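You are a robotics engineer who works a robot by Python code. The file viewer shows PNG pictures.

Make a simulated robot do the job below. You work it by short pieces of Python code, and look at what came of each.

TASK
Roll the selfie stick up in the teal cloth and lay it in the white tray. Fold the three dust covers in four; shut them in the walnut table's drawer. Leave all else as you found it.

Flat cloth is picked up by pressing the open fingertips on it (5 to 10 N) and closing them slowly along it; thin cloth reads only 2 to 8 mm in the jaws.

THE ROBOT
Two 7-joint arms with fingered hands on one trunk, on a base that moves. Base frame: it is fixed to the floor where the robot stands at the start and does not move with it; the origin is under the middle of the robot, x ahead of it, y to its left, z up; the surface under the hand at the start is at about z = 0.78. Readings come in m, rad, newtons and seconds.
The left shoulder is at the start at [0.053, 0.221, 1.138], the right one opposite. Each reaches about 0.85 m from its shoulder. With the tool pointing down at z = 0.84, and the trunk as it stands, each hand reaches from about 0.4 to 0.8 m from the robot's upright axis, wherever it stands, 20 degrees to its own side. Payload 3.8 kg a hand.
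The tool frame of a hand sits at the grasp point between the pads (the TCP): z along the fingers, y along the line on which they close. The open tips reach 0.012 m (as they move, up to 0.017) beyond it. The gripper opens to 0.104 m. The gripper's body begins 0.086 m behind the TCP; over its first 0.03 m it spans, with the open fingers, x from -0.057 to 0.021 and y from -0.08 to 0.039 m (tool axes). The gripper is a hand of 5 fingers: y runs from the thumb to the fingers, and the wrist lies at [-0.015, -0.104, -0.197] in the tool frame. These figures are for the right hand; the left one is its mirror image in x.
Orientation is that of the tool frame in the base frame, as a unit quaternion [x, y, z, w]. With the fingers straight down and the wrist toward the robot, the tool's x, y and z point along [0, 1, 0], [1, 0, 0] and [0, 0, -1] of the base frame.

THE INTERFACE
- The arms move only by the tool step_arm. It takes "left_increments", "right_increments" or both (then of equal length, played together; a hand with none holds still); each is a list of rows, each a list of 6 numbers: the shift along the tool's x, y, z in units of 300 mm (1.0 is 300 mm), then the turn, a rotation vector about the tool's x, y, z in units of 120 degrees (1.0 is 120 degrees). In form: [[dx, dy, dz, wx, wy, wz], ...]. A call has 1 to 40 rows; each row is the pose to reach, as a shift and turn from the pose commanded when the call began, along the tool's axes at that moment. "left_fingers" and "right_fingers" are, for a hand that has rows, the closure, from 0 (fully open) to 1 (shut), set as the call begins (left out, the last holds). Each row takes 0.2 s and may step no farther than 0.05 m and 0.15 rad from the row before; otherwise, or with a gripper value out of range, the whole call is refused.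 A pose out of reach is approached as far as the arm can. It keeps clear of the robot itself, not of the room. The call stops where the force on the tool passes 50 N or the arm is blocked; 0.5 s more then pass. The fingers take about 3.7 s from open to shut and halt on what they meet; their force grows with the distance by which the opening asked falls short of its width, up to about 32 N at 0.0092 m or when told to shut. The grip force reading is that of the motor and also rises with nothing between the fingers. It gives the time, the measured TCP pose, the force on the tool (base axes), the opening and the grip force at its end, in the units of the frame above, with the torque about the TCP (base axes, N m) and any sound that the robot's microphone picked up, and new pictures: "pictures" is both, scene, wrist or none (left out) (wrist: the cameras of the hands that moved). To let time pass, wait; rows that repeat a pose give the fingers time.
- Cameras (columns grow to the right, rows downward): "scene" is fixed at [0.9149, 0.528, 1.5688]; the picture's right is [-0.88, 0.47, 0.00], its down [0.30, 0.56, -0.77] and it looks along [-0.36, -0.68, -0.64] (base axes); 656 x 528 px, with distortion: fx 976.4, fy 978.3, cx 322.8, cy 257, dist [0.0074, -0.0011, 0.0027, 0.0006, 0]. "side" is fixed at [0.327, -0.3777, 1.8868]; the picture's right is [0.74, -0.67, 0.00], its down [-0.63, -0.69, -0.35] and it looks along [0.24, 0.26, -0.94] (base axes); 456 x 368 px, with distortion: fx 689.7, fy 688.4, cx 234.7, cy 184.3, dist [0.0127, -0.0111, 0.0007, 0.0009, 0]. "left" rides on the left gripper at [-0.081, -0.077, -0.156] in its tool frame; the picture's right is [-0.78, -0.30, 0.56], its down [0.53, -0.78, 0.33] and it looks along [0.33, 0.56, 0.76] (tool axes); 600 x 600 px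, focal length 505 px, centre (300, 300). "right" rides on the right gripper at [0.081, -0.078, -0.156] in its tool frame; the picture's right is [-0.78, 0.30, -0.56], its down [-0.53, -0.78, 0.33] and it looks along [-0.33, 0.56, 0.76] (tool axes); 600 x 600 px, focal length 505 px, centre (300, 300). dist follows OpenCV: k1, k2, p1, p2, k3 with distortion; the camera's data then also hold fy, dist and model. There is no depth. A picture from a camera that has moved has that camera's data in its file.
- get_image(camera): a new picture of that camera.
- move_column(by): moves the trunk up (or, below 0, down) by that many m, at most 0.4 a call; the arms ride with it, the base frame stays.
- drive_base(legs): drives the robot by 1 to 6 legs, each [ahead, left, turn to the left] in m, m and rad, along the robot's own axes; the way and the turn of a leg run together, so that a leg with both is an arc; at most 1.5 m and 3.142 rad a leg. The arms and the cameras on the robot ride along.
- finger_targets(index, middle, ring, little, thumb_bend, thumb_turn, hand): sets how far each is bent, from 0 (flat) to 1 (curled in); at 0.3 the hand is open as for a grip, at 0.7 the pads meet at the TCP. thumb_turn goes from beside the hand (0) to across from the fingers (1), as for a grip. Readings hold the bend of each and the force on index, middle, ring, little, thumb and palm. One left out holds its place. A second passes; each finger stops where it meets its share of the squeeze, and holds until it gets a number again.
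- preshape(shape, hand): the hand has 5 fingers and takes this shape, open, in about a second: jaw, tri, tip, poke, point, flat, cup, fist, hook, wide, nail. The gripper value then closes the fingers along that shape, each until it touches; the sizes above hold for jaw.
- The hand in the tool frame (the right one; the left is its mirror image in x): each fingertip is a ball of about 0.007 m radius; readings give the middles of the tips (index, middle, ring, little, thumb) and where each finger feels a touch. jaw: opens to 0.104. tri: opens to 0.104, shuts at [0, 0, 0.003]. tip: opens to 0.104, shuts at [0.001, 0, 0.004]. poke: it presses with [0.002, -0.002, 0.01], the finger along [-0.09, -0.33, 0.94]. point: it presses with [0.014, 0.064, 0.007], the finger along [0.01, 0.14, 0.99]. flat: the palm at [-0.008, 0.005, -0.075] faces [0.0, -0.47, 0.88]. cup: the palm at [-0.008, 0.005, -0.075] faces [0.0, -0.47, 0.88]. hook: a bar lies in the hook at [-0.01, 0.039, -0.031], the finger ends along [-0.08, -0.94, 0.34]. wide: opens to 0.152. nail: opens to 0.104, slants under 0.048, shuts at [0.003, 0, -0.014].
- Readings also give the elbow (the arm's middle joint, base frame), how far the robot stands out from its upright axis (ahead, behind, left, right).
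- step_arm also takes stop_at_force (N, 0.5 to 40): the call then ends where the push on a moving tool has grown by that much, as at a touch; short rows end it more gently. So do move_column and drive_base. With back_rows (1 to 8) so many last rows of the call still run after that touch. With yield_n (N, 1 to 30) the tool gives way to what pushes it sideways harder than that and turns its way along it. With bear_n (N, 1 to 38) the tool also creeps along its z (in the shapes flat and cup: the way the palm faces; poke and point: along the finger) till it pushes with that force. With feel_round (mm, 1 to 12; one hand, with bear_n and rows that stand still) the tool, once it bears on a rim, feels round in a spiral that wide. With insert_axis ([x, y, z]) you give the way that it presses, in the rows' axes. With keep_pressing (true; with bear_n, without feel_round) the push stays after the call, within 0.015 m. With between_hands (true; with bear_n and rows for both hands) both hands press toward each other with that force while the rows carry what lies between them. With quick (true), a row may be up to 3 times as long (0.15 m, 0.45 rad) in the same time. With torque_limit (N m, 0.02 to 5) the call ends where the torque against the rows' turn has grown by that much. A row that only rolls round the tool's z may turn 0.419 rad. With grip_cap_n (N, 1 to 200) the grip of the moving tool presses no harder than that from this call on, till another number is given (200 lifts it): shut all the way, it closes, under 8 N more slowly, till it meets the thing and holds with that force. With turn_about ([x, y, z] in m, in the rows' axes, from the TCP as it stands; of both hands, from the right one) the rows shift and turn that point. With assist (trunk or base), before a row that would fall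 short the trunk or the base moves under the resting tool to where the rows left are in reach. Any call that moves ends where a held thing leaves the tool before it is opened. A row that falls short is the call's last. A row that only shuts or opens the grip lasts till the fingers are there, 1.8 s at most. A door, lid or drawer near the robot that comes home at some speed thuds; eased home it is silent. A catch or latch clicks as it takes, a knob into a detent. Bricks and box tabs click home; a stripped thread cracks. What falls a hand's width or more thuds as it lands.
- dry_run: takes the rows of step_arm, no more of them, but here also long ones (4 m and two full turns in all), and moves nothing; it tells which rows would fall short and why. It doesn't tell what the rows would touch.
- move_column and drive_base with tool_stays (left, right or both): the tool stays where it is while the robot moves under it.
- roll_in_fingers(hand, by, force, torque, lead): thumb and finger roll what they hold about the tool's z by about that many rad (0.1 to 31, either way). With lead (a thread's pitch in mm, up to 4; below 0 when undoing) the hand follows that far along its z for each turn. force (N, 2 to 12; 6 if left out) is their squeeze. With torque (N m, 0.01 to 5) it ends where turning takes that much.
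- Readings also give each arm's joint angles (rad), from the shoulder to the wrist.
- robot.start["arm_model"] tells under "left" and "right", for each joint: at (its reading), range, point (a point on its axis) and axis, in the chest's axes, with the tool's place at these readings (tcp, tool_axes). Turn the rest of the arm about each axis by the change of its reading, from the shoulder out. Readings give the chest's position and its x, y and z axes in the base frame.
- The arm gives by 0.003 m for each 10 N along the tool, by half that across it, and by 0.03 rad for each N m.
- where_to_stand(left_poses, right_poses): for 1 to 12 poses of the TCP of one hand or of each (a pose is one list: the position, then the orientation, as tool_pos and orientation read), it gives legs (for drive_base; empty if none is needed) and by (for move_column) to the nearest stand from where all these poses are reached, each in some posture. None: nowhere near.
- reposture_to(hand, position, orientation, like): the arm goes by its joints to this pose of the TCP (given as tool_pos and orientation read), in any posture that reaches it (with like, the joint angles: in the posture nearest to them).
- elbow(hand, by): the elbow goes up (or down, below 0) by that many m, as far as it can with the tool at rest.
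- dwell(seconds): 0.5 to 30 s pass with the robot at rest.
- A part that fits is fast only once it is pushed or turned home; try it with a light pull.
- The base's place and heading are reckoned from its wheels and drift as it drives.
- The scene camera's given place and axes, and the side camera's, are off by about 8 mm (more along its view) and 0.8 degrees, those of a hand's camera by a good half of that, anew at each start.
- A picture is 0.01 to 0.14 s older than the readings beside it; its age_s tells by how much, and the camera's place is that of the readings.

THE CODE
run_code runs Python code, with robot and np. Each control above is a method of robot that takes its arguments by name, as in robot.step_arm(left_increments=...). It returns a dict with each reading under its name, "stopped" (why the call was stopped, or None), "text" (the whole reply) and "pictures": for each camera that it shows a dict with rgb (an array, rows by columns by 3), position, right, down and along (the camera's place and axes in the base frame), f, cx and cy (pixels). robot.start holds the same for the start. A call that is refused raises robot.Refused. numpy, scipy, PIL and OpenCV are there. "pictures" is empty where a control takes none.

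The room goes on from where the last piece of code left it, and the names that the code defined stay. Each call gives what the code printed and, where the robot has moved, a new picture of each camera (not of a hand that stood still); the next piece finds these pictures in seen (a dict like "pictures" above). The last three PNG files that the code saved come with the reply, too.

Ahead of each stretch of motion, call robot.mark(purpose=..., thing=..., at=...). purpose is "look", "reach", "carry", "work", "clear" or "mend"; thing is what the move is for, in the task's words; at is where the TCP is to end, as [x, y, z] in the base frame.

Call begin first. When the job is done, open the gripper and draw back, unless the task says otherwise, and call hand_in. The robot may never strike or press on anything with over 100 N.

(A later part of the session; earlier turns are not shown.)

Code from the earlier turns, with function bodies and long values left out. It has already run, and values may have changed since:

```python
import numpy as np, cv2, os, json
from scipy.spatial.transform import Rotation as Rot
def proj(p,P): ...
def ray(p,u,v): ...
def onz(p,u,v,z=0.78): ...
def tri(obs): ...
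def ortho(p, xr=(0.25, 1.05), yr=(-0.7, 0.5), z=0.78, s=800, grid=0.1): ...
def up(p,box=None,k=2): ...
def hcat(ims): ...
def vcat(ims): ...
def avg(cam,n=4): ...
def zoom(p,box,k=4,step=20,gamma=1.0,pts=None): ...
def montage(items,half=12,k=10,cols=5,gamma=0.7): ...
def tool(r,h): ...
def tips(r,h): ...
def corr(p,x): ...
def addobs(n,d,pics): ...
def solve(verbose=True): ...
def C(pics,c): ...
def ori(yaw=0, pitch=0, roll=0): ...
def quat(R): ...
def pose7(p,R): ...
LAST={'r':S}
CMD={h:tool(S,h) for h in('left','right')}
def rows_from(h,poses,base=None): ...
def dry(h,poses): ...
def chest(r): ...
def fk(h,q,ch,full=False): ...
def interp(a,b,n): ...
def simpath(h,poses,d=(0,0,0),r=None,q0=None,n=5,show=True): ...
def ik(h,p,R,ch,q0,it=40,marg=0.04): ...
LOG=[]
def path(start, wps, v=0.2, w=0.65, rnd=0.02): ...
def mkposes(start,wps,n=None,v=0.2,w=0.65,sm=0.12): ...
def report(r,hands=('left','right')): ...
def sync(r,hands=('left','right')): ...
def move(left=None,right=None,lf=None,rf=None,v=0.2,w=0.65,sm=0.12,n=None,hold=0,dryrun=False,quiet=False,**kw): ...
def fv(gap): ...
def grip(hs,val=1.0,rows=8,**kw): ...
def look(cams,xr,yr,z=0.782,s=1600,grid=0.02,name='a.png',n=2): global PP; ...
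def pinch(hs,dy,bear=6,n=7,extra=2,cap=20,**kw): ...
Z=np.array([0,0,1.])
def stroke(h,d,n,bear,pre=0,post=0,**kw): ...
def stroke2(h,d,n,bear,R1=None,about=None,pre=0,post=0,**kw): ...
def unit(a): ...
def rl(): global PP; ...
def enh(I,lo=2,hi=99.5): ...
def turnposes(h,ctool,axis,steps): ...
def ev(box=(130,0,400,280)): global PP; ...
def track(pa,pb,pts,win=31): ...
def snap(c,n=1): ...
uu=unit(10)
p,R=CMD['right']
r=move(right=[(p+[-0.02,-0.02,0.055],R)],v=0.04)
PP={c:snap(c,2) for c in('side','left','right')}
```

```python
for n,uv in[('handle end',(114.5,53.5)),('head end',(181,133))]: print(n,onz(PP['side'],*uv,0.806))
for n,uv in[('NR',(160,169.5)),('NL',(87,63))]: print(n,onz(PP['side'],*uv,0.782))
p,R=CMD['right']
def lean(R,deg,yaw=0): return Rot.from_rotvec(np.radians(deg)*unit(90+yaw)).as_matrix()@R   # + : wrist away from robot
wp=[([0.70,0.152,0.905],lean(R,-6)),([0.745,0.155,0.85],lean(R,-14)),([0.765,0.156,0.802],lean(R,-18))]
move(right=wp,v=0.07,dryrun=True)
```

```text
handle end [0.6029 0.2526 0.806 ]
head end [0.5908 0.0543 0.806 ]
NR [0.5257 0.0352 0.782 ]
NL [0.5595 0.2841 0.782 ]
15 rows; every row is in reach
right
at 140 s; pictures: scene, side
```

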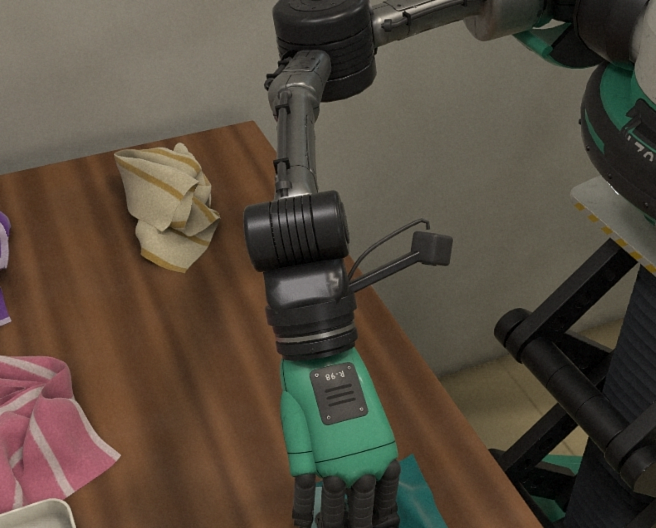

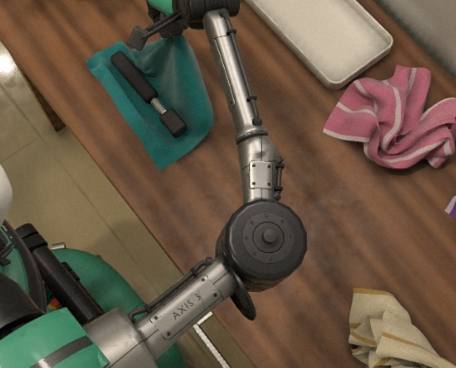

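```python
wp=[([0.71,0.15,0.912],lean(R,-6)),([0.758,0.15,0.855],lean(R,-15)),([0.778,0.15,0.803],lean(R,-20))]
robot.mark(purpose='mend',thing='teal cloth',at=[0.778,0.15,0.803])
r=move(right=wp,v=0.08); sync(r)
PP={c:snap(c,2) for c in('side','left','right')}
hcat([ortho(PP[c],(0.5,0.86),(-0.03,0.33),z=0.785,s=2000,grid=0.02) for c in('side','left')]).save('a.png')
```

```text
t=142.9 stopped: None []
  right [0.7783 0.1496 0.8033] ypr [ 82.5  -2.8 -19.8] F [-0.1, 0.1, 0.0] gap 0.0032 grip 20.2 ff [0.0, 0.0, 0.0, 0.1, 0.1, 0.0] q [ 1.39 -0.05 -1.47  0.78  1.47 -0.68 -0.83] elb [ 0.47 -0.18  1.05]
at 143 s; pictures: scene, right, side, a.png
```

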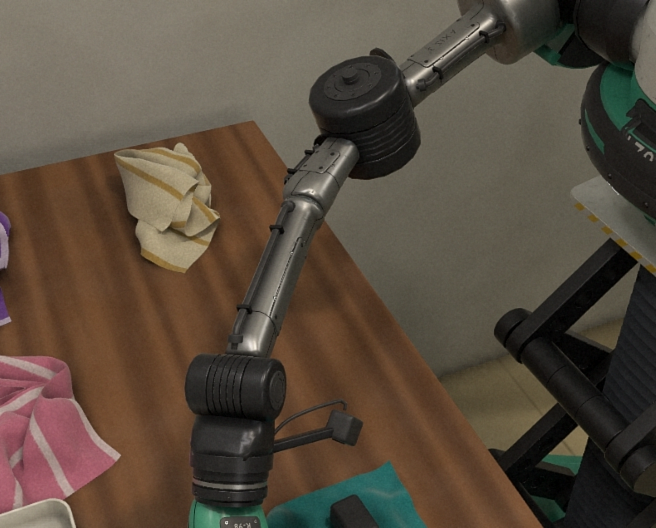

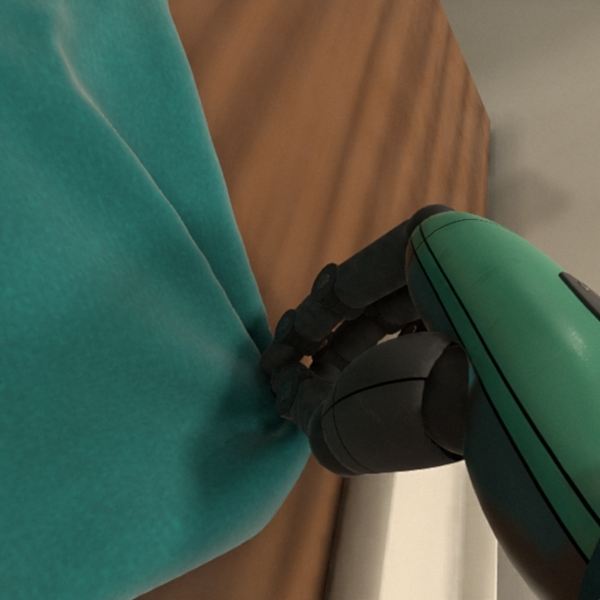

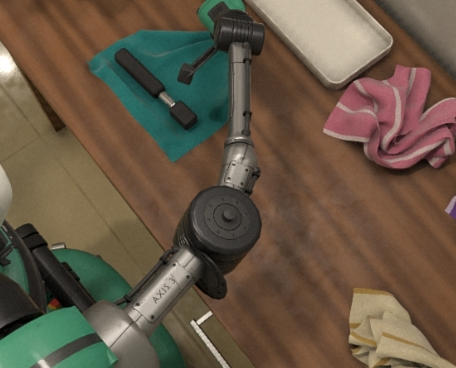

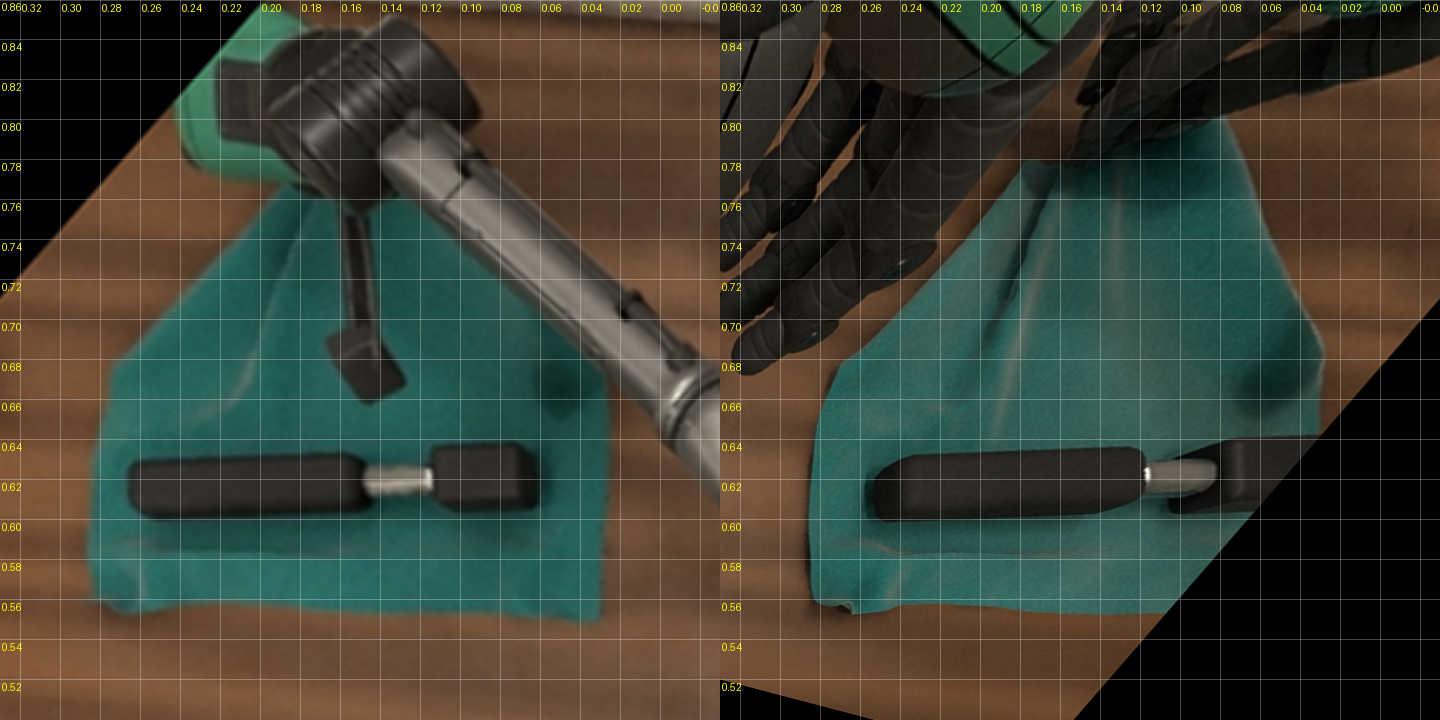

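```python
robot.mark(purpose='clear',thing='teal cloth',at=CMD['right'][0].tolist())
r=robot.preshape(shape='tip',hand='right'); LAST['r']=r; print(r['right_fingertips'],r['right_bend'],r['right_finger_gap'])
r=robot.preshape(shape='tip',hand='left'); LAST['r']=r; sync(r); print(r['left_fingertips'])
p,R=CMD['right']
PR=np.array([0.560,0.062,0.803]);PL=np.array([0.566,0.256,0.798])
RR=lean(ori(85),-12);RL=lean(ori(-88),-12)
kw=dict(right=[(p+[-0.005,0,0.05],R,0.12),(PR+[0.02,0,0.055],RR),(PR,RR,0.07)],left=[([0.575,0.28,0.85],RL,0.07),(PL,RL,0.05)])
move(**kw,dryrun=True)
robot.mark(purpose='reach',thing='teal cloth',at=PR.tolist())
r=move(**kw,v=0.18,lf=fv(0.036),rf=fv(0.036)); sync(r)
print(r['right_fingertips'],tips(r,'right'),tips(r,'left'))
look(['side','right','left'],(0.5,0.84),(-0.03,0.33),z=0.783,s=1800,n=1)
```

```text
[[0.0002, 0.0573, 0.0033], [-0.009, -0.0035, -0.0475], [-0.0249, -0.0057, -0.0519], [-0.0366, -0.0094, -0.0582], [0.0007, -0.0532, 0.0028]] [0.31, 0.93, 0.93, 0.94, 0.34, 0.98] 0.0969
[[0.0004, 0.0583, 0.0024], [0.009, -0.0043, -0.0459], [0.0253, -0.0066, -0.0496], [0.0365, -0.008, -0.0576], [-0.0007, -0.0584, 0.0026]]
16 rows; every row is in reach
left 
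t=150.0 stopped: None []
  left [0.5644 0.2557 0.7986] ypr [-88.   -0.3  12.2] F [0.1, -0.1, -0.2] gap 0.0365 grip 0.0 ff [0.1, 0.0, 0.0, 0.0, 0.1, 0.0] q [ 0.4   1.35 -0.57  1.99  1.79 -0.92 -1.3 ] elb [0.24 0.5  1.07]
  right [0.5597 0.062  0.8032] ypr [ 84.9  -0.8 -12. ] F [0.1, -0.1, 0.2] gap 0.0333 grip 0.0 ff [0.0, 0.0, 0.0, 0.0, 0.0, 0.0] q [ 1.4   0.58 -1.66  1.96  1.04 -0.76 -0.06] elb [ 0.44 -0.36  1.05]
[[-0.0001, 0.0254, 0.0044], [-0.009, -0.0035, -0.0475], [-0.0253, -0.0072, -0.0547], [-0.0375, -0.008, -0.0629], [-0.0003, -0.0256, 0.0029]] [[0.563  0.0873 0.7993]
 [0.5582 0.058  0.8515]
 [0.5723 0.0529 0.8619]
 [0.5824 0.051  0.8724]
 [0.5583 0.0365 0.8001]] [[0.5644 0.2308 0.7951]
 [0.5629 0.2601 0.8467]
 [0.5769 0.2641 0.8572]
 [0.586  0.2649 0.8668]
 [0.5638 0.2812 0.7955]]
at 150 s; pictures: scene, right, left, side, a.png
```

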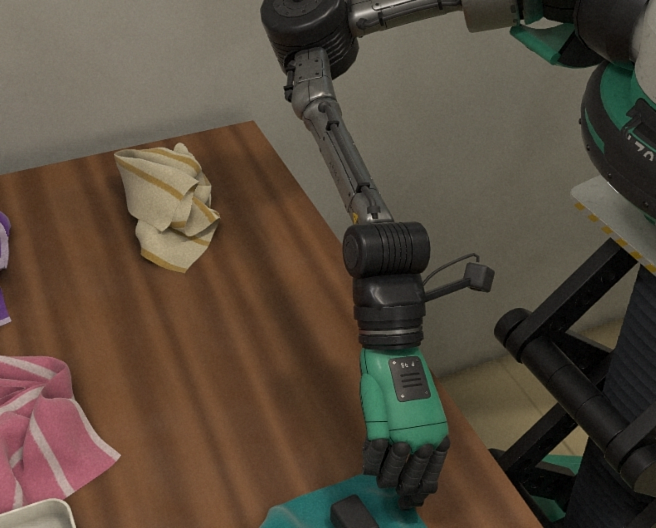

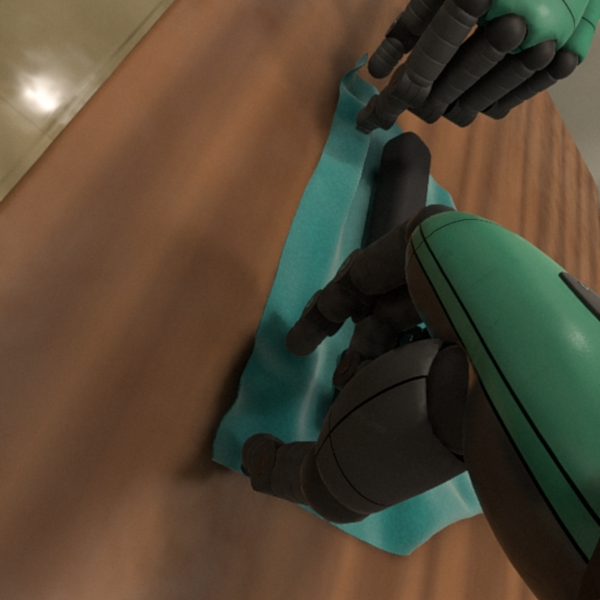

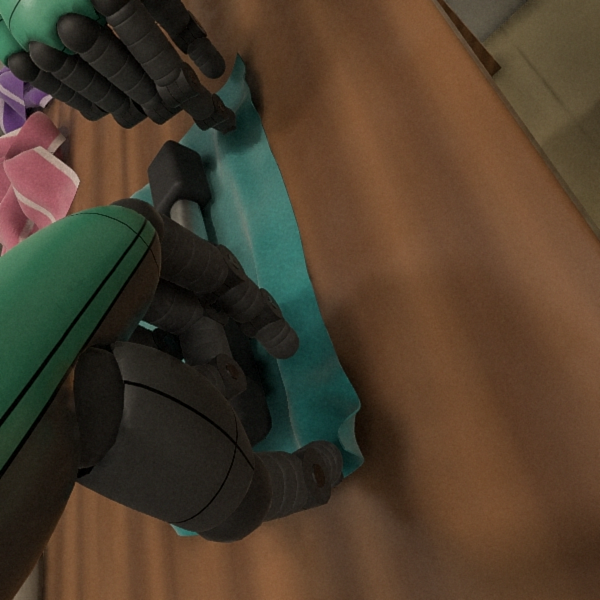

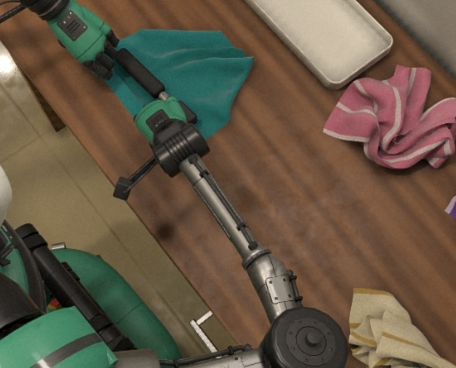

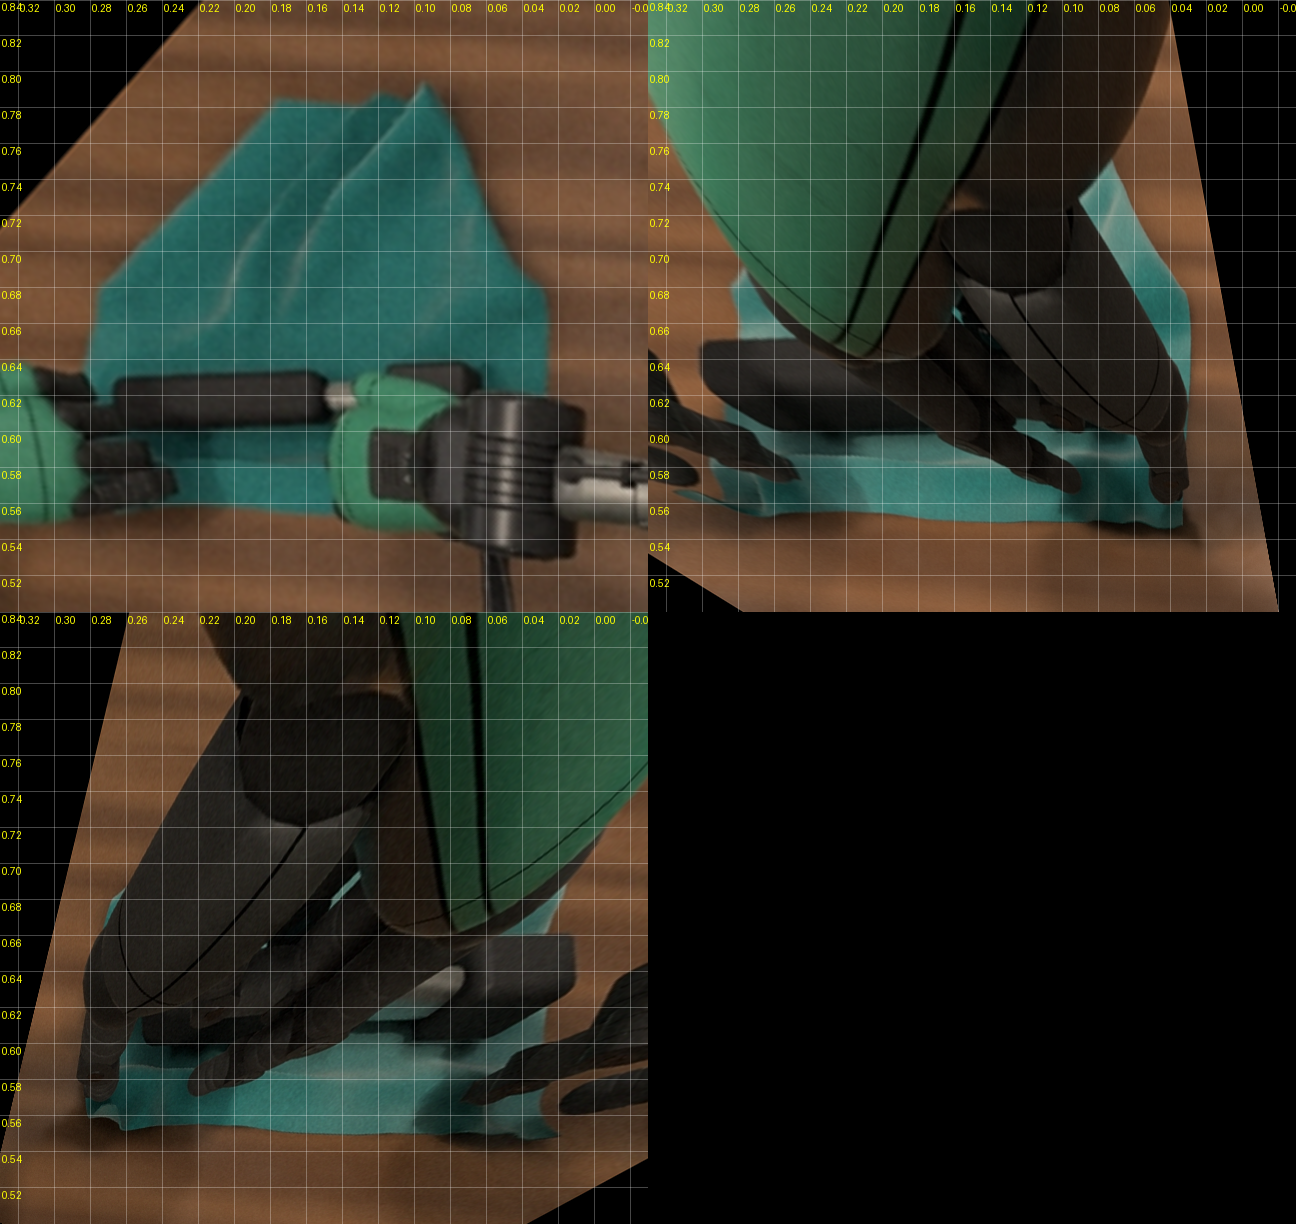

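```python
def press(hs,bear=5,n=6,d=None):
    a={}
    for h in hs:
        dl=np.zeros(3) if d is None else CMD[h][1].T@np.asarray(d[h])/0.3
        a[h+'_increments']=[[float(x) for x in dl*min(1,(i+1)/2)]+[0,0,0] for i in range(n)]
    r=robot.step_arm(**a,bear_n=bear); LAST['r']=r; LOG.append(r['text']); sync(r,hs); report(r,hs); return r
robot.mark(purpose='reach',thing='teal cloth',at=[0.56,0.066,0.794])
r=press(['left','right'],5,5,{'right':[-0.002,0.004,-0.006],'left':[-0.002,-0.004,-0.006]})
r=pinch(['left','right'],0.010,bear=5,n=6,extra=2,cap=15)
```

```text
t=151.3 stopped: None []
  left [0.5634 0.2516 0.7887] ypr [-87.9   0.   12.2] F [-1.1, 0.3, 5.8] gap 0.0368 grip 0.1 ff [0.0, 0.1, 0.0, 0.0, 5.8, 0.1] q [ 0.4   1.32 -0.59  1.98  1.75 -0.9  -1.29] elb [0.25 0.5  1.06]
  right [0.5583 0.0666 0.7945] ypr [ 85.   -1.  -12.1] F [0.6, 0.1, 4.6] gap 0.0377 grip 0.0 ff [2.3, 0.0, 0.0, 0.0, 2.2, 0.1] q [ 1.38  0.56 -1.66  1.94  1.02 -0.75 -0.05] elb [ 0.44 -0.35  1.05]
t=153.4 stopped: None []
  left [0.5643 0.241  0.7893] ypr [-88.1  -0.3  12.3] F [1.4, -1.8, 4.0] gap 0.0 grip 15.4 ff [0.0, 0.0, 0.0, 0.0, 3.7, 0.0] q [ 0.41  1.3  -0.6   1.99  1.72 -0.91 -1.26] elb [0.25 0.5  1.05]
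  right [0.5588 0.0763 0.7957] ypr [ 85.   -0.9 -12.1] F [-1.5, -1.1, 7.3] gap 0.0 grip 8.0 ff [0.1, 0.0, 0.1, 0.1, 6.7, 0.0] q [ 1.38  0.53 -1.66  1.92  1.01 -0.76 -0.04] elb [ 0.45 -0.34  1.04]
['left_fingertips: [[-0.0028, 0.0049, 0.0047], [0.0091, -0.004, -0.0487], [0.0248, -0.0071, -0.0567], [0.0359, -0.0081, -0.0628], [-0.0012, -0.0093, 0.004]]', 'left_touch: [-, -, -, -, [-0.004, -0.0134, 0.0129]]', 'right_fingertips: [[0.0017, 0.0066, 0.006], [-0.009, -0.0035, -0.0475], [-0.0253, -0.0072, -0.0547], [-0.0375, -0.008, -0.0629], [-0.0011, -0.0088, 0.0039]]', 'right_touch: [-, -, -, -, [0.002, -0.0138, 0.0135]]']
at 153 s; pictures: scene, right, left, side
```

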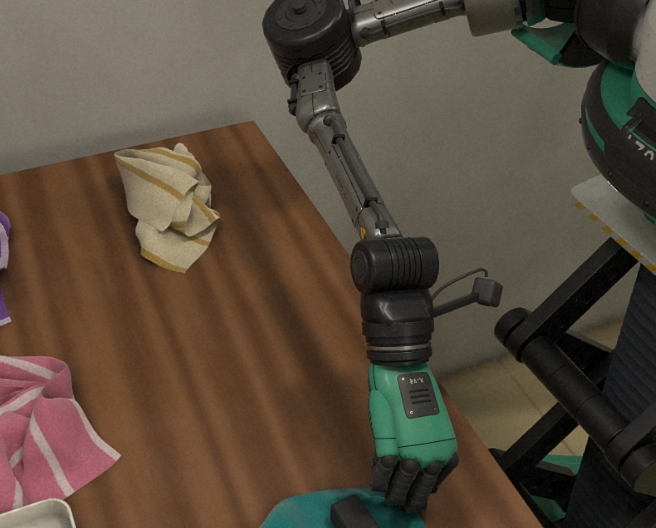

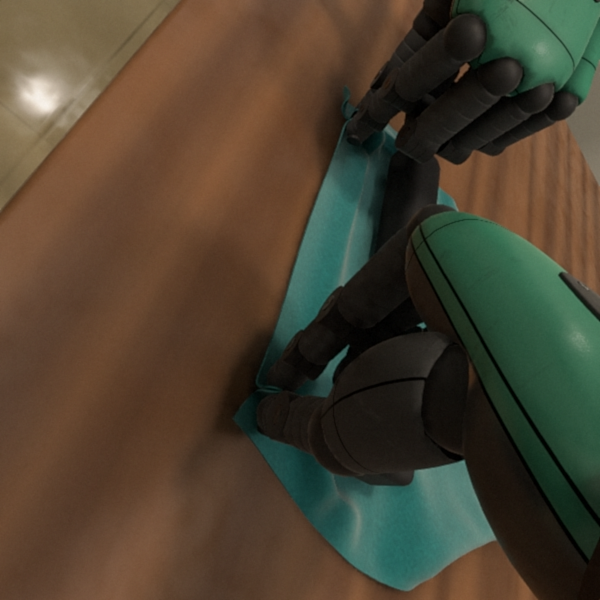

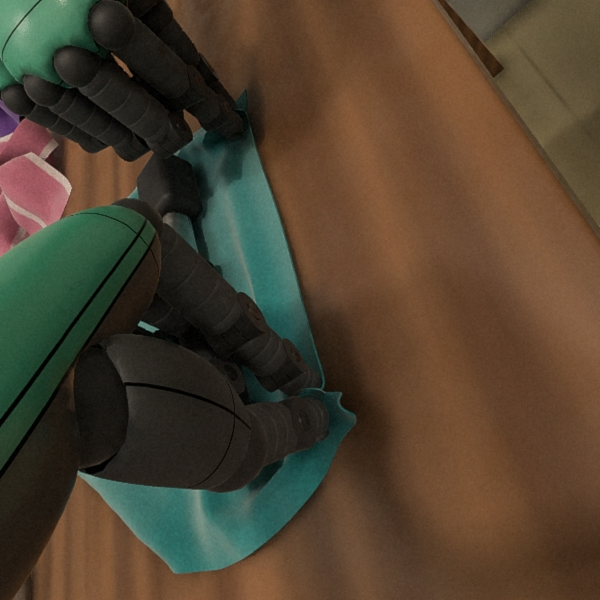

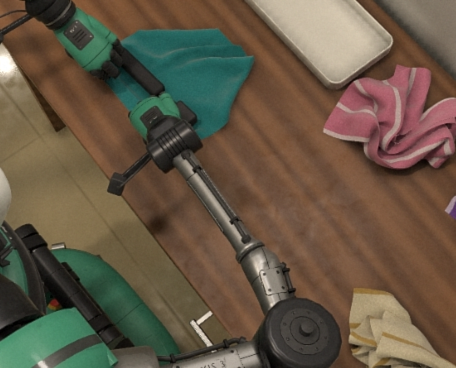

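```python
pr=CMD['right'][0].copy();pl=CMD['left'][0].copy()
arc=[(0.012,0.034,-8),(0.05,0.047,2),(0.115,0.044,14),(0.116,0.030,17),(0.109,0.018,18)]
X=np.array([1.,0,0])
kw=dict(right=[(pr+X*a+Z*b,lean(ori(85),l)) for a,b,l in arc],left=[(pl+X*(a-0.004*a/0.11)+Z*b,lean(ori(-88),l)) for a,b,l in arc])
move(**kw,v=0.06,dryrun=True)
robot.mark(purpose='work',thing='teal cloth',at=kw['right'][-1][0].tolist())
r=move(**kw,v=0.06); sync(r)
PP={c:snap(c) for c in('left','right','side')}
hcat([enh(zoom(PP['right'],(100,30,400,590),2,step=0)),enh(zoom(PP['left'],(200,0,500,560),2,step=0))]).save('b.png')
```

```text
17 rows; every row is in reach
left 
t=157.3 stopped: None []
  left [0.6684 0.2414 0.8151] ypr [-87.9   1.1 -17.9] F [-0.6, 2.4, 20.0] gap 0.0 grip 14.9 ff [0.1, 0.0, 0.1, 0.0, 0.7, 0.0] q [ 1.1   0.63 -0.79  0.99  1.64 -1.71 -1.21] elb [0.41 0.38 1.01]
  right [0.6688 0.0766 0.8205] ypr [85.3  1.6 17.8] F [3.7, -1.5, 19.5] gap 0.0 grip 15.1 ff [0.0, 0.0, 0.0, 0.0, 3.0, 0.0] q [ 1.4   0.11 -1.4   0.86  1.9  -1.23 -0.8 ] elb [ 0.48 -0.23  1.05]
at 159 s; pictures: scene, right, left, side, b.png
```

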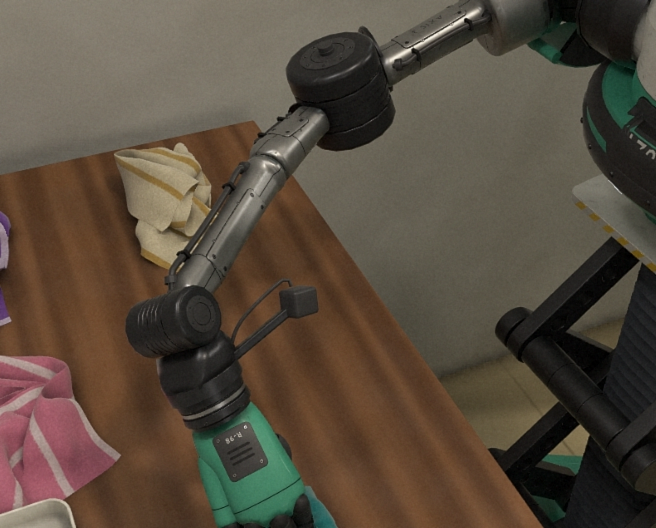

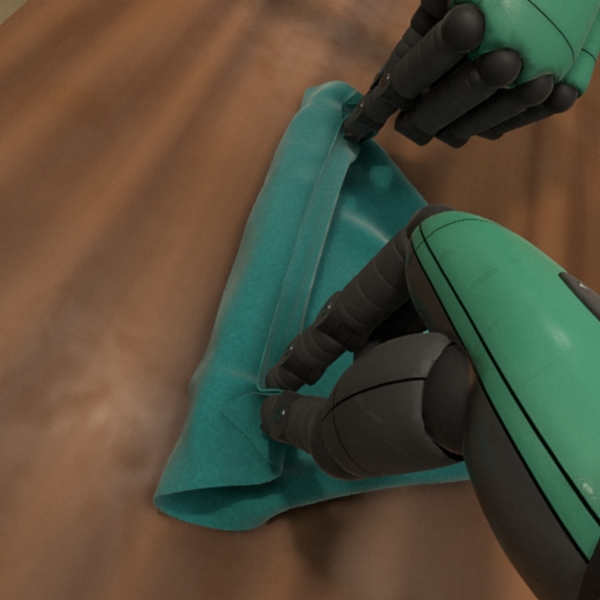

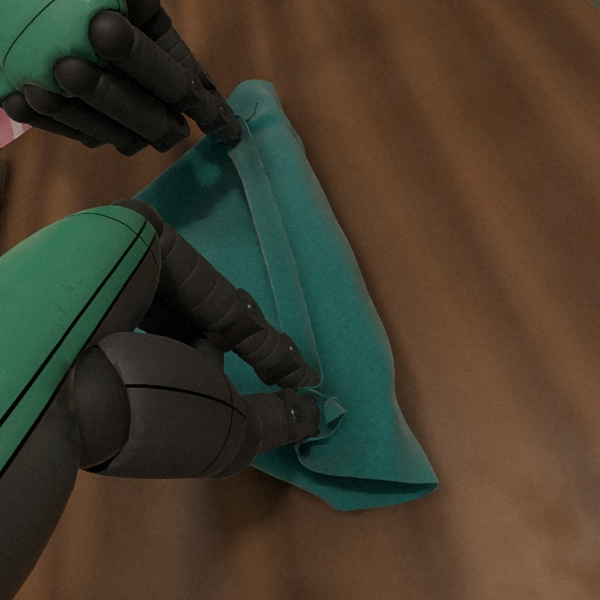

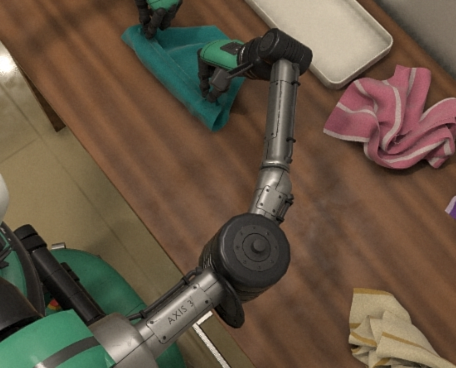

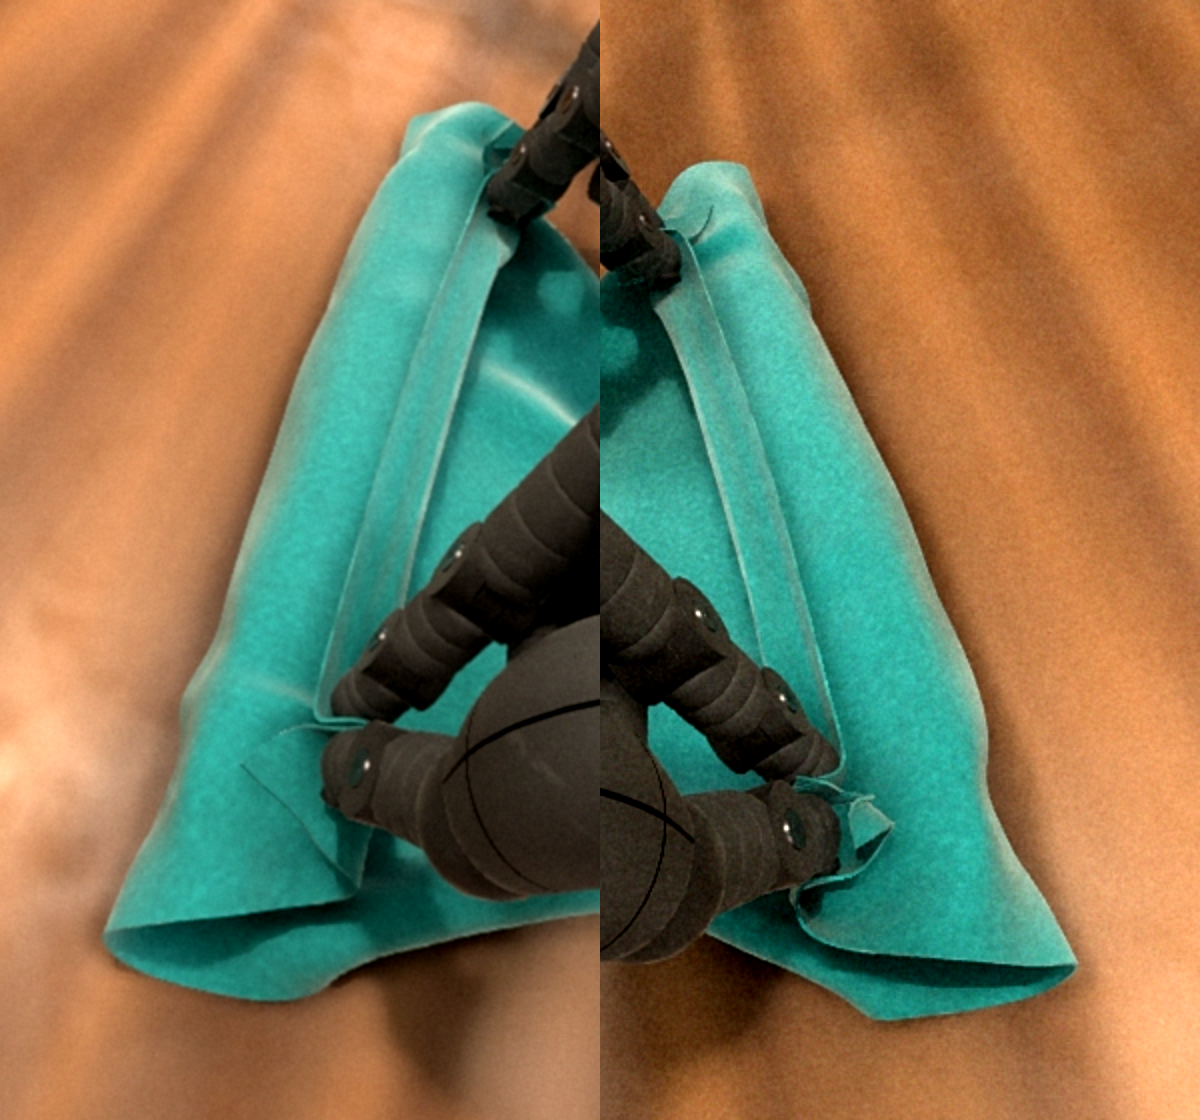

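```python
pr,Rr=CMD['right'];pl,Rl=CMD['left']
robot.mark(purpose='work',thing='teal cloth',at=(pr+Z*0.002).tolist())
r=move(right=[(pr+Z*0.016,Rr)],left=[(pl+Z*0.016,Rl)],v=0.04); sync(r)
look(['side','right','left'],(0.56,0.88),(-0.03,0.33),z=0.783,s=1800,n=2)
```

```text
t=161.3 stopped: None []
  left [0.6692 0.2422 0.8202] ypr [-88.1   0.9 -18.2] F [0.0, -1.1, 0.0] gap 0.0 grip 6.5 ff [0.1, 0.0, 0.0, 0.0, 0.0, 0.0] q [ 1.1   0.64 -0.78  1.01  1.65 -1.72 -1.19] elb [0.41 0.38 1.01]
  right [0.669  0.077  0.8264] ypr [85.3  1.6 18. ] F [0.2, 1.0, -0.2] gap 0.0 grip 6.6 ff [0.0, 0.1, 0.1, 0.0, 0.0, 0.0] q [ 1.41  0.13 -1.4   0.9   1.9  -1.23 -0.77] elb [ 0.48 -0.23  1.05]
at 161 s; pictures: scene, right, left, side, a.png
```

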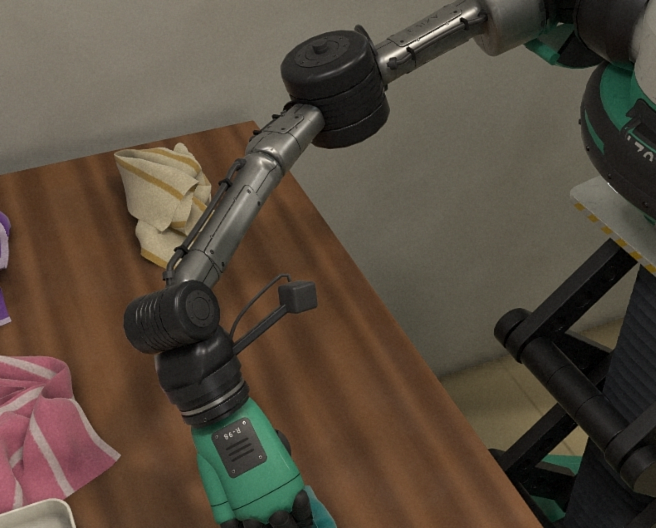

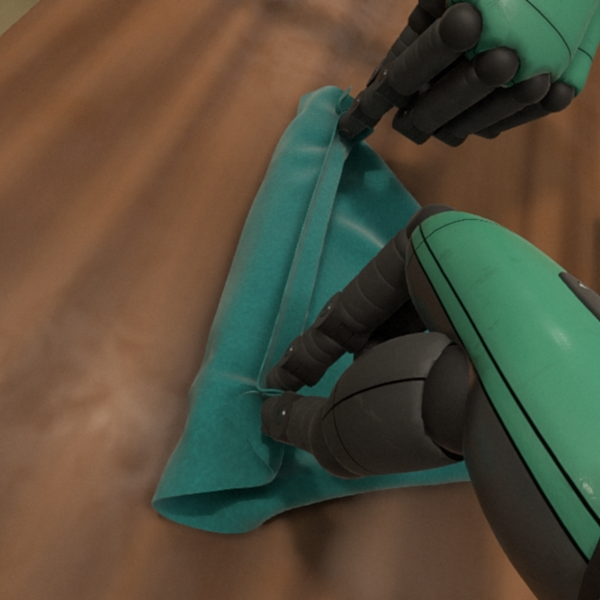

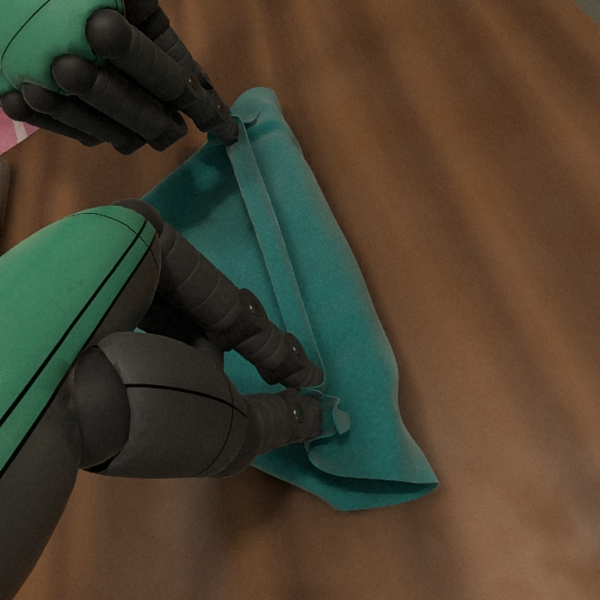

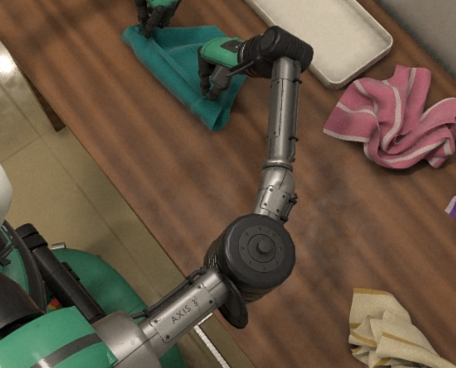

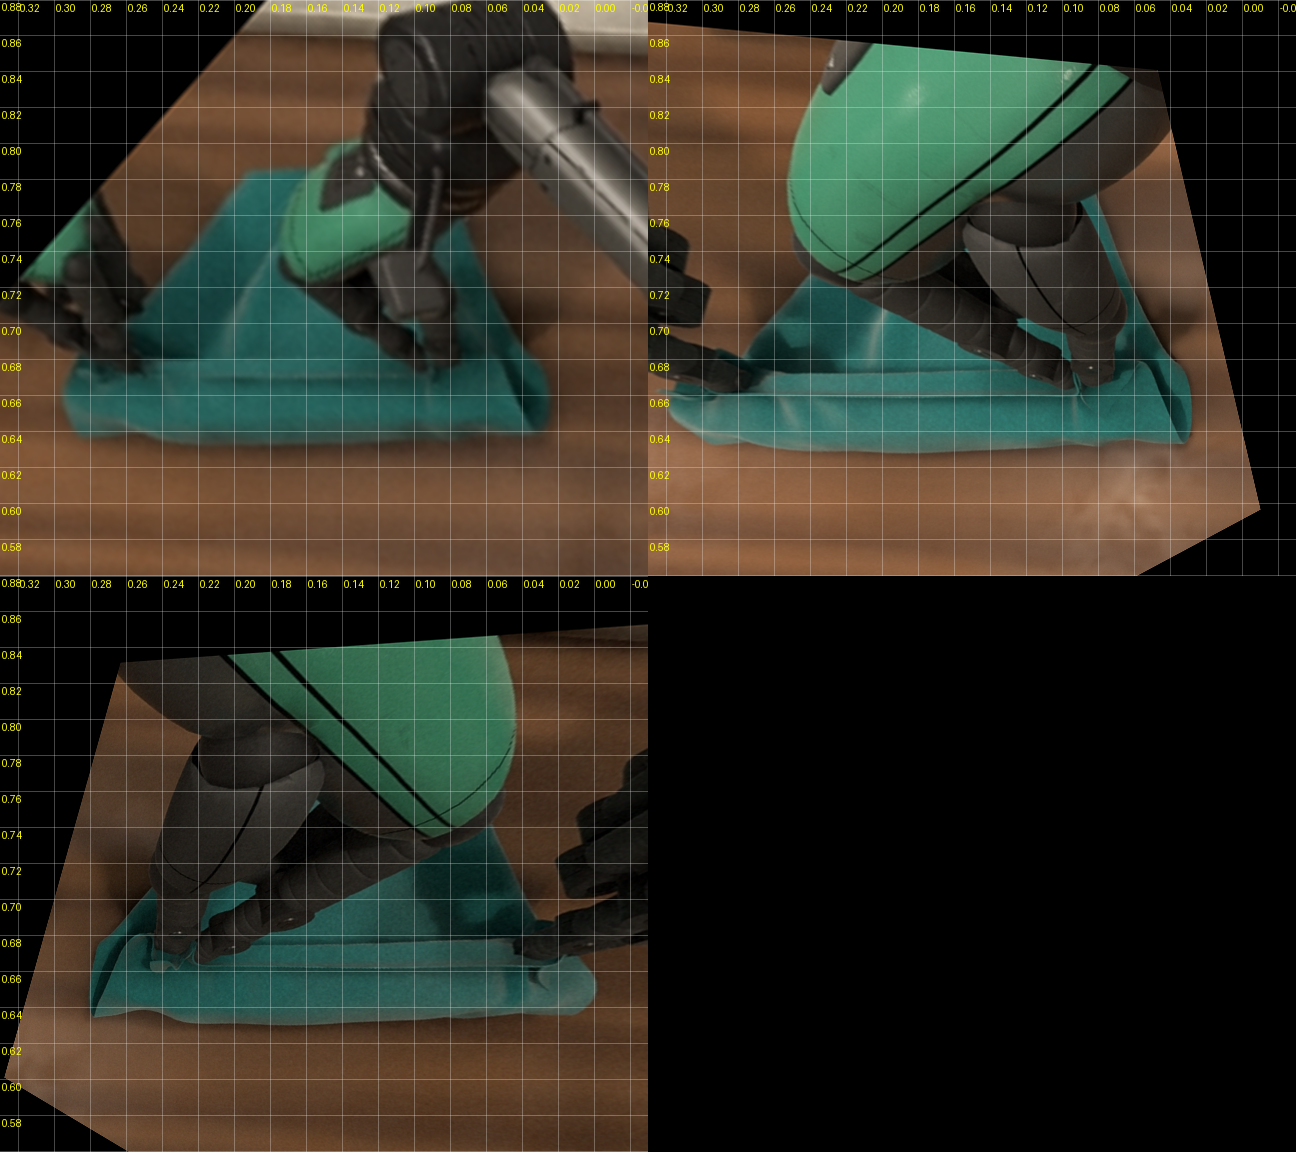

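```python
pr,Rr=CMD['right'];pl,Rl=CMD['left']
robot.mark(purpose='work',thing='teal cloth',at=(pr+X*0.024-Z*0.02).tolist())
r=move(right=[(pr+X*0.022-Z*0.002,Rr),(pr+X*0.025-Z*0.021,Rr)],left=[(pl+X*0.022-Z*0.002,Rl),(pl+X*0.025-Z*0.021,Rl)],v=0.03,sm=0.06,stop_at_force=4); sync(r)
PP={c:snap(c) for c in('left','right','side')}
hcat([enh(zoom(PP['right'],(80,30,380,590),2,step=0)),enh(zoom(PP['left'],(200,0,500,560),2,step=0))]).save('b.png')
```

```text
t=163.6 stopped: None []
  left [0.695  0.2419 0.8   ] ypr [-87.9   0.8 -18.2] F [0.3, -1.9, 3.3] gap 0.0 grip 13.6 ff [0.0, 0.0, 0.1, 0.1, 0.1, 0.0] q [ 1.19  0.51 -0.82  0.73  1.59 -1.72 -1.33] elb [0.44 0.34 1.02]
  right [0.6935 0.0761 0.8058] ypr [85.3  1.6 18.1] F [0.7, 1.5, 0.9] gap 0.0 grip 6.9 ff [0.0, 0.0, 0.0, 0.0, 0.0, 0.0] q [ 1.4  -0.03 -1.36  0.57  1.9  -1.28 -0.95] elb [ 0.48 -0.18  1.05]
at 164 s; pictures: scene, right, left, side, b.png
```

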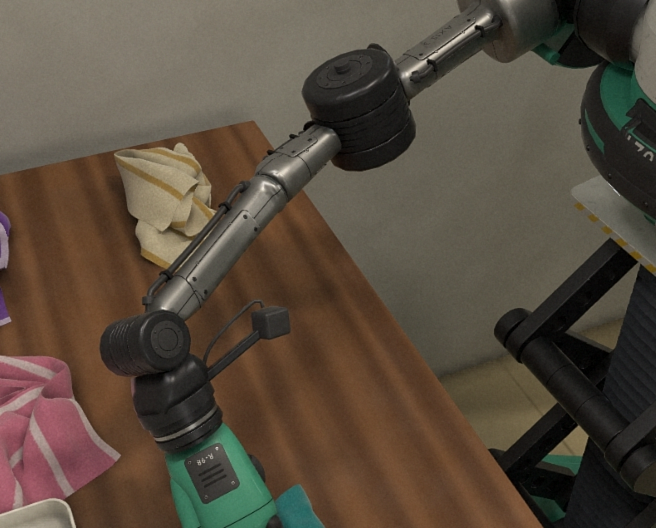

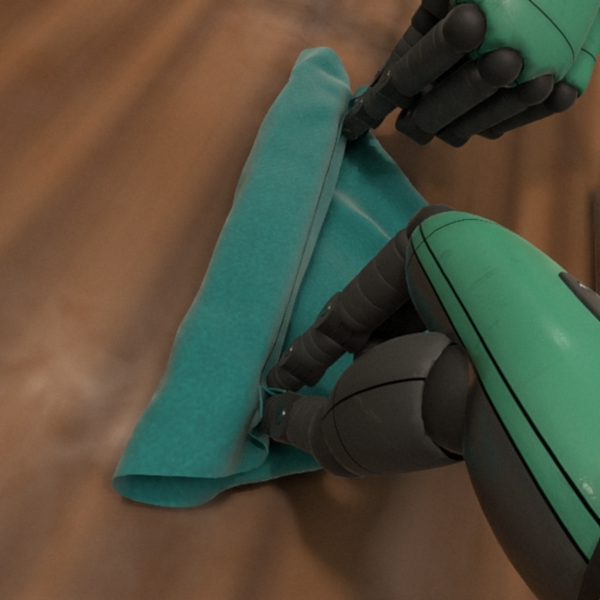

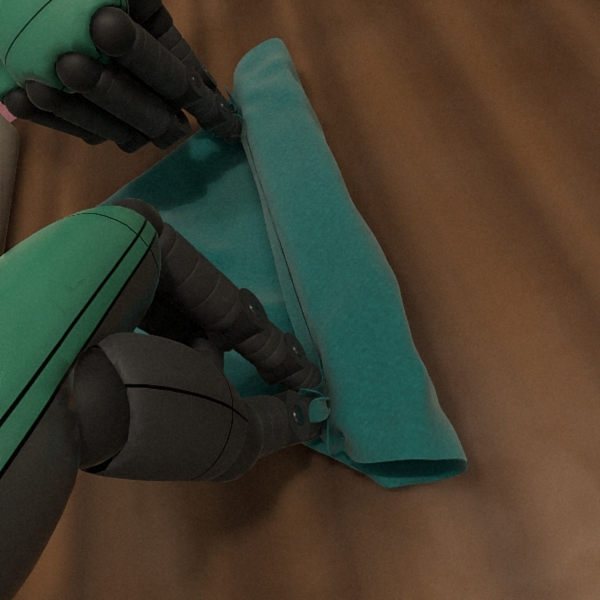

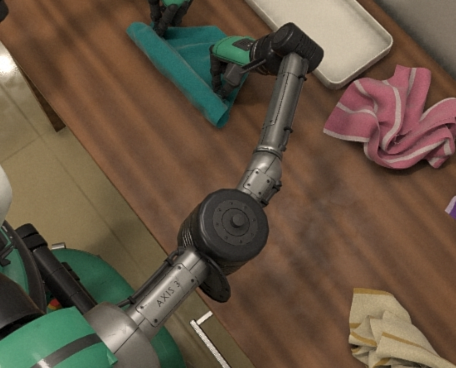

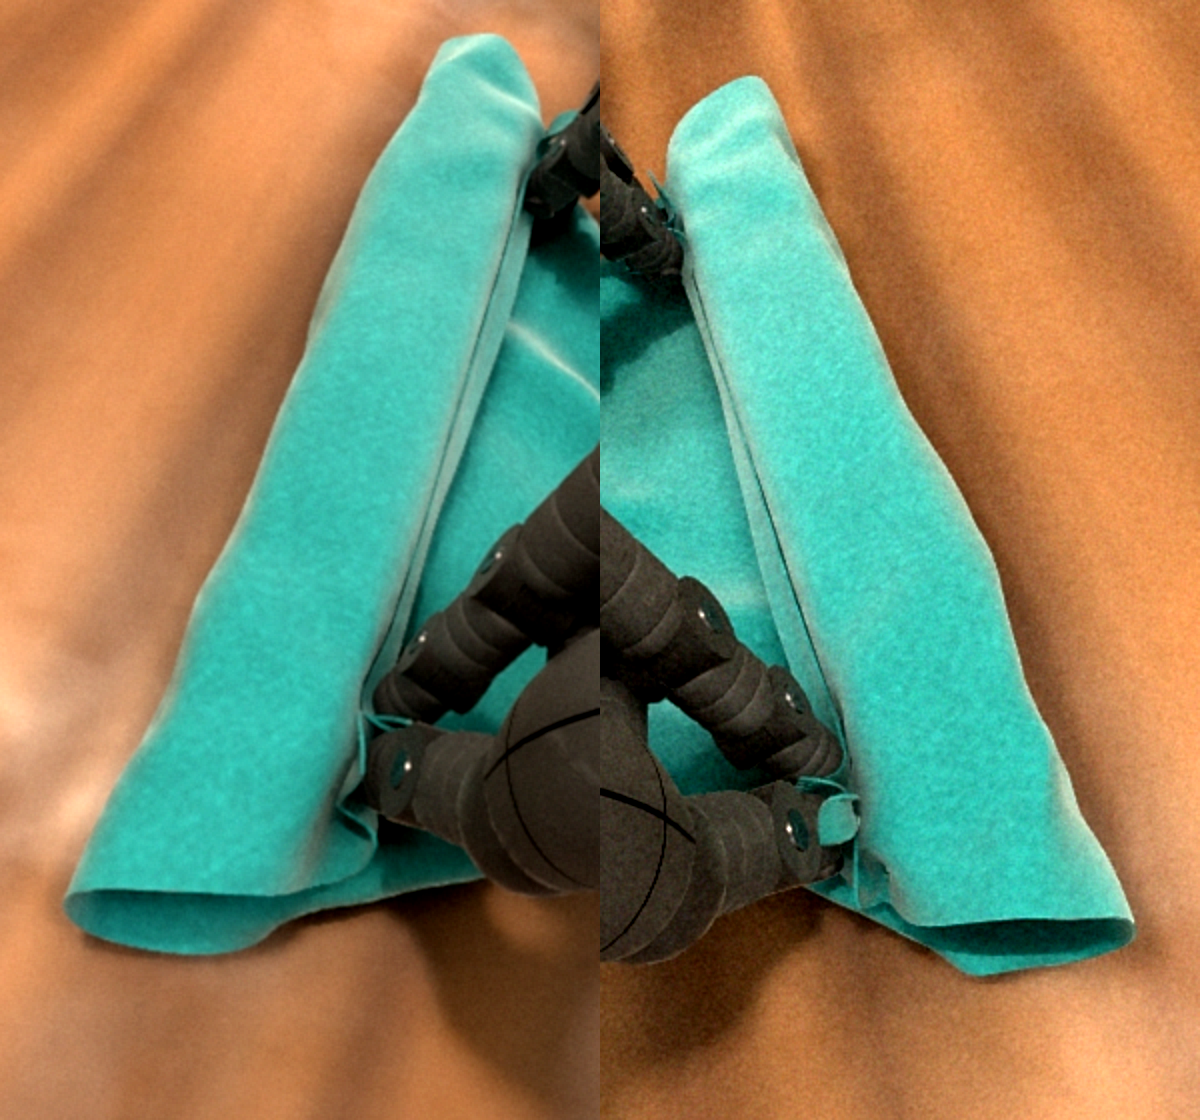

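```python
pr,Rr=CMD['right'];pl,Rl=CMD['left']
robot.mark(purpose='clear',thing='teal cloth',at=(pr+X*0.012).tolist())
r=move(right=[(pr+X*0.006-Rr[:,1]*0.008,Rr)],left=[(pl+X*0.006-Rl[:,1]*0.008,Rl)],n=4,lf=fv(0.022),rf=fv(0.022),quiet=True); sync(r)
pr,Rr=CMD['right'];pl,Rl=CMD['left']
kw=dict(right=[(pr+X*0.004+[0,-0.005,0.04],Rr,0.08),([0.66,-0.10,0.86],ori(78))],left=[(pl+X*0.006+Z*0.04,Rl,0.08),([0.668,0.165,0.865],ori(0))])
move(**kw,dryrun=True)
robot.mark(purpose='reach',thing='selfie stick',at=[0.668,0.165,0.793])
r=move(**kw,v=0.15); sync(r)
r=robot.preshape(shape='jaw',hand='left'); LAST['r']=r; sync(r)
look(['side','right','left'],(0.58,0.84),(-0.03,0.33),z=0.8,s=2000,n=2)
```

```text
17 rows; every row is in reach
left 
t=169.5 stopped: None []
  left [0.6687 0.1652 0.8657] ypr [-0.2 -0.  -0.5] F [0.1, -0.1, -0.2] gap 0.0235 grip 0.1 ff [0.0, 0.1, 0.0, 0.0, 0.0, 0.1] q [ 0.88  0.86 -0.84  2.05  0.61 -1.42  0.92] elb [0.36 0.43 1.  ]
  right [ 0.66   -0.0999  0.8601] ypr [78.  0.  0.] F [0.0, 0.3, -0.2] gap 0.0232 grip 0.0 ff [0.0, 0.1, 0.0, 0.0, 0.0, 0.0] q [ 1.41  0.85 -1.4   1.67  1.75 -1.   -0.68] elb [ 0.4  -0.42  1.08]
at 172 s; pictures: scene, right, left, side, a.png
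```

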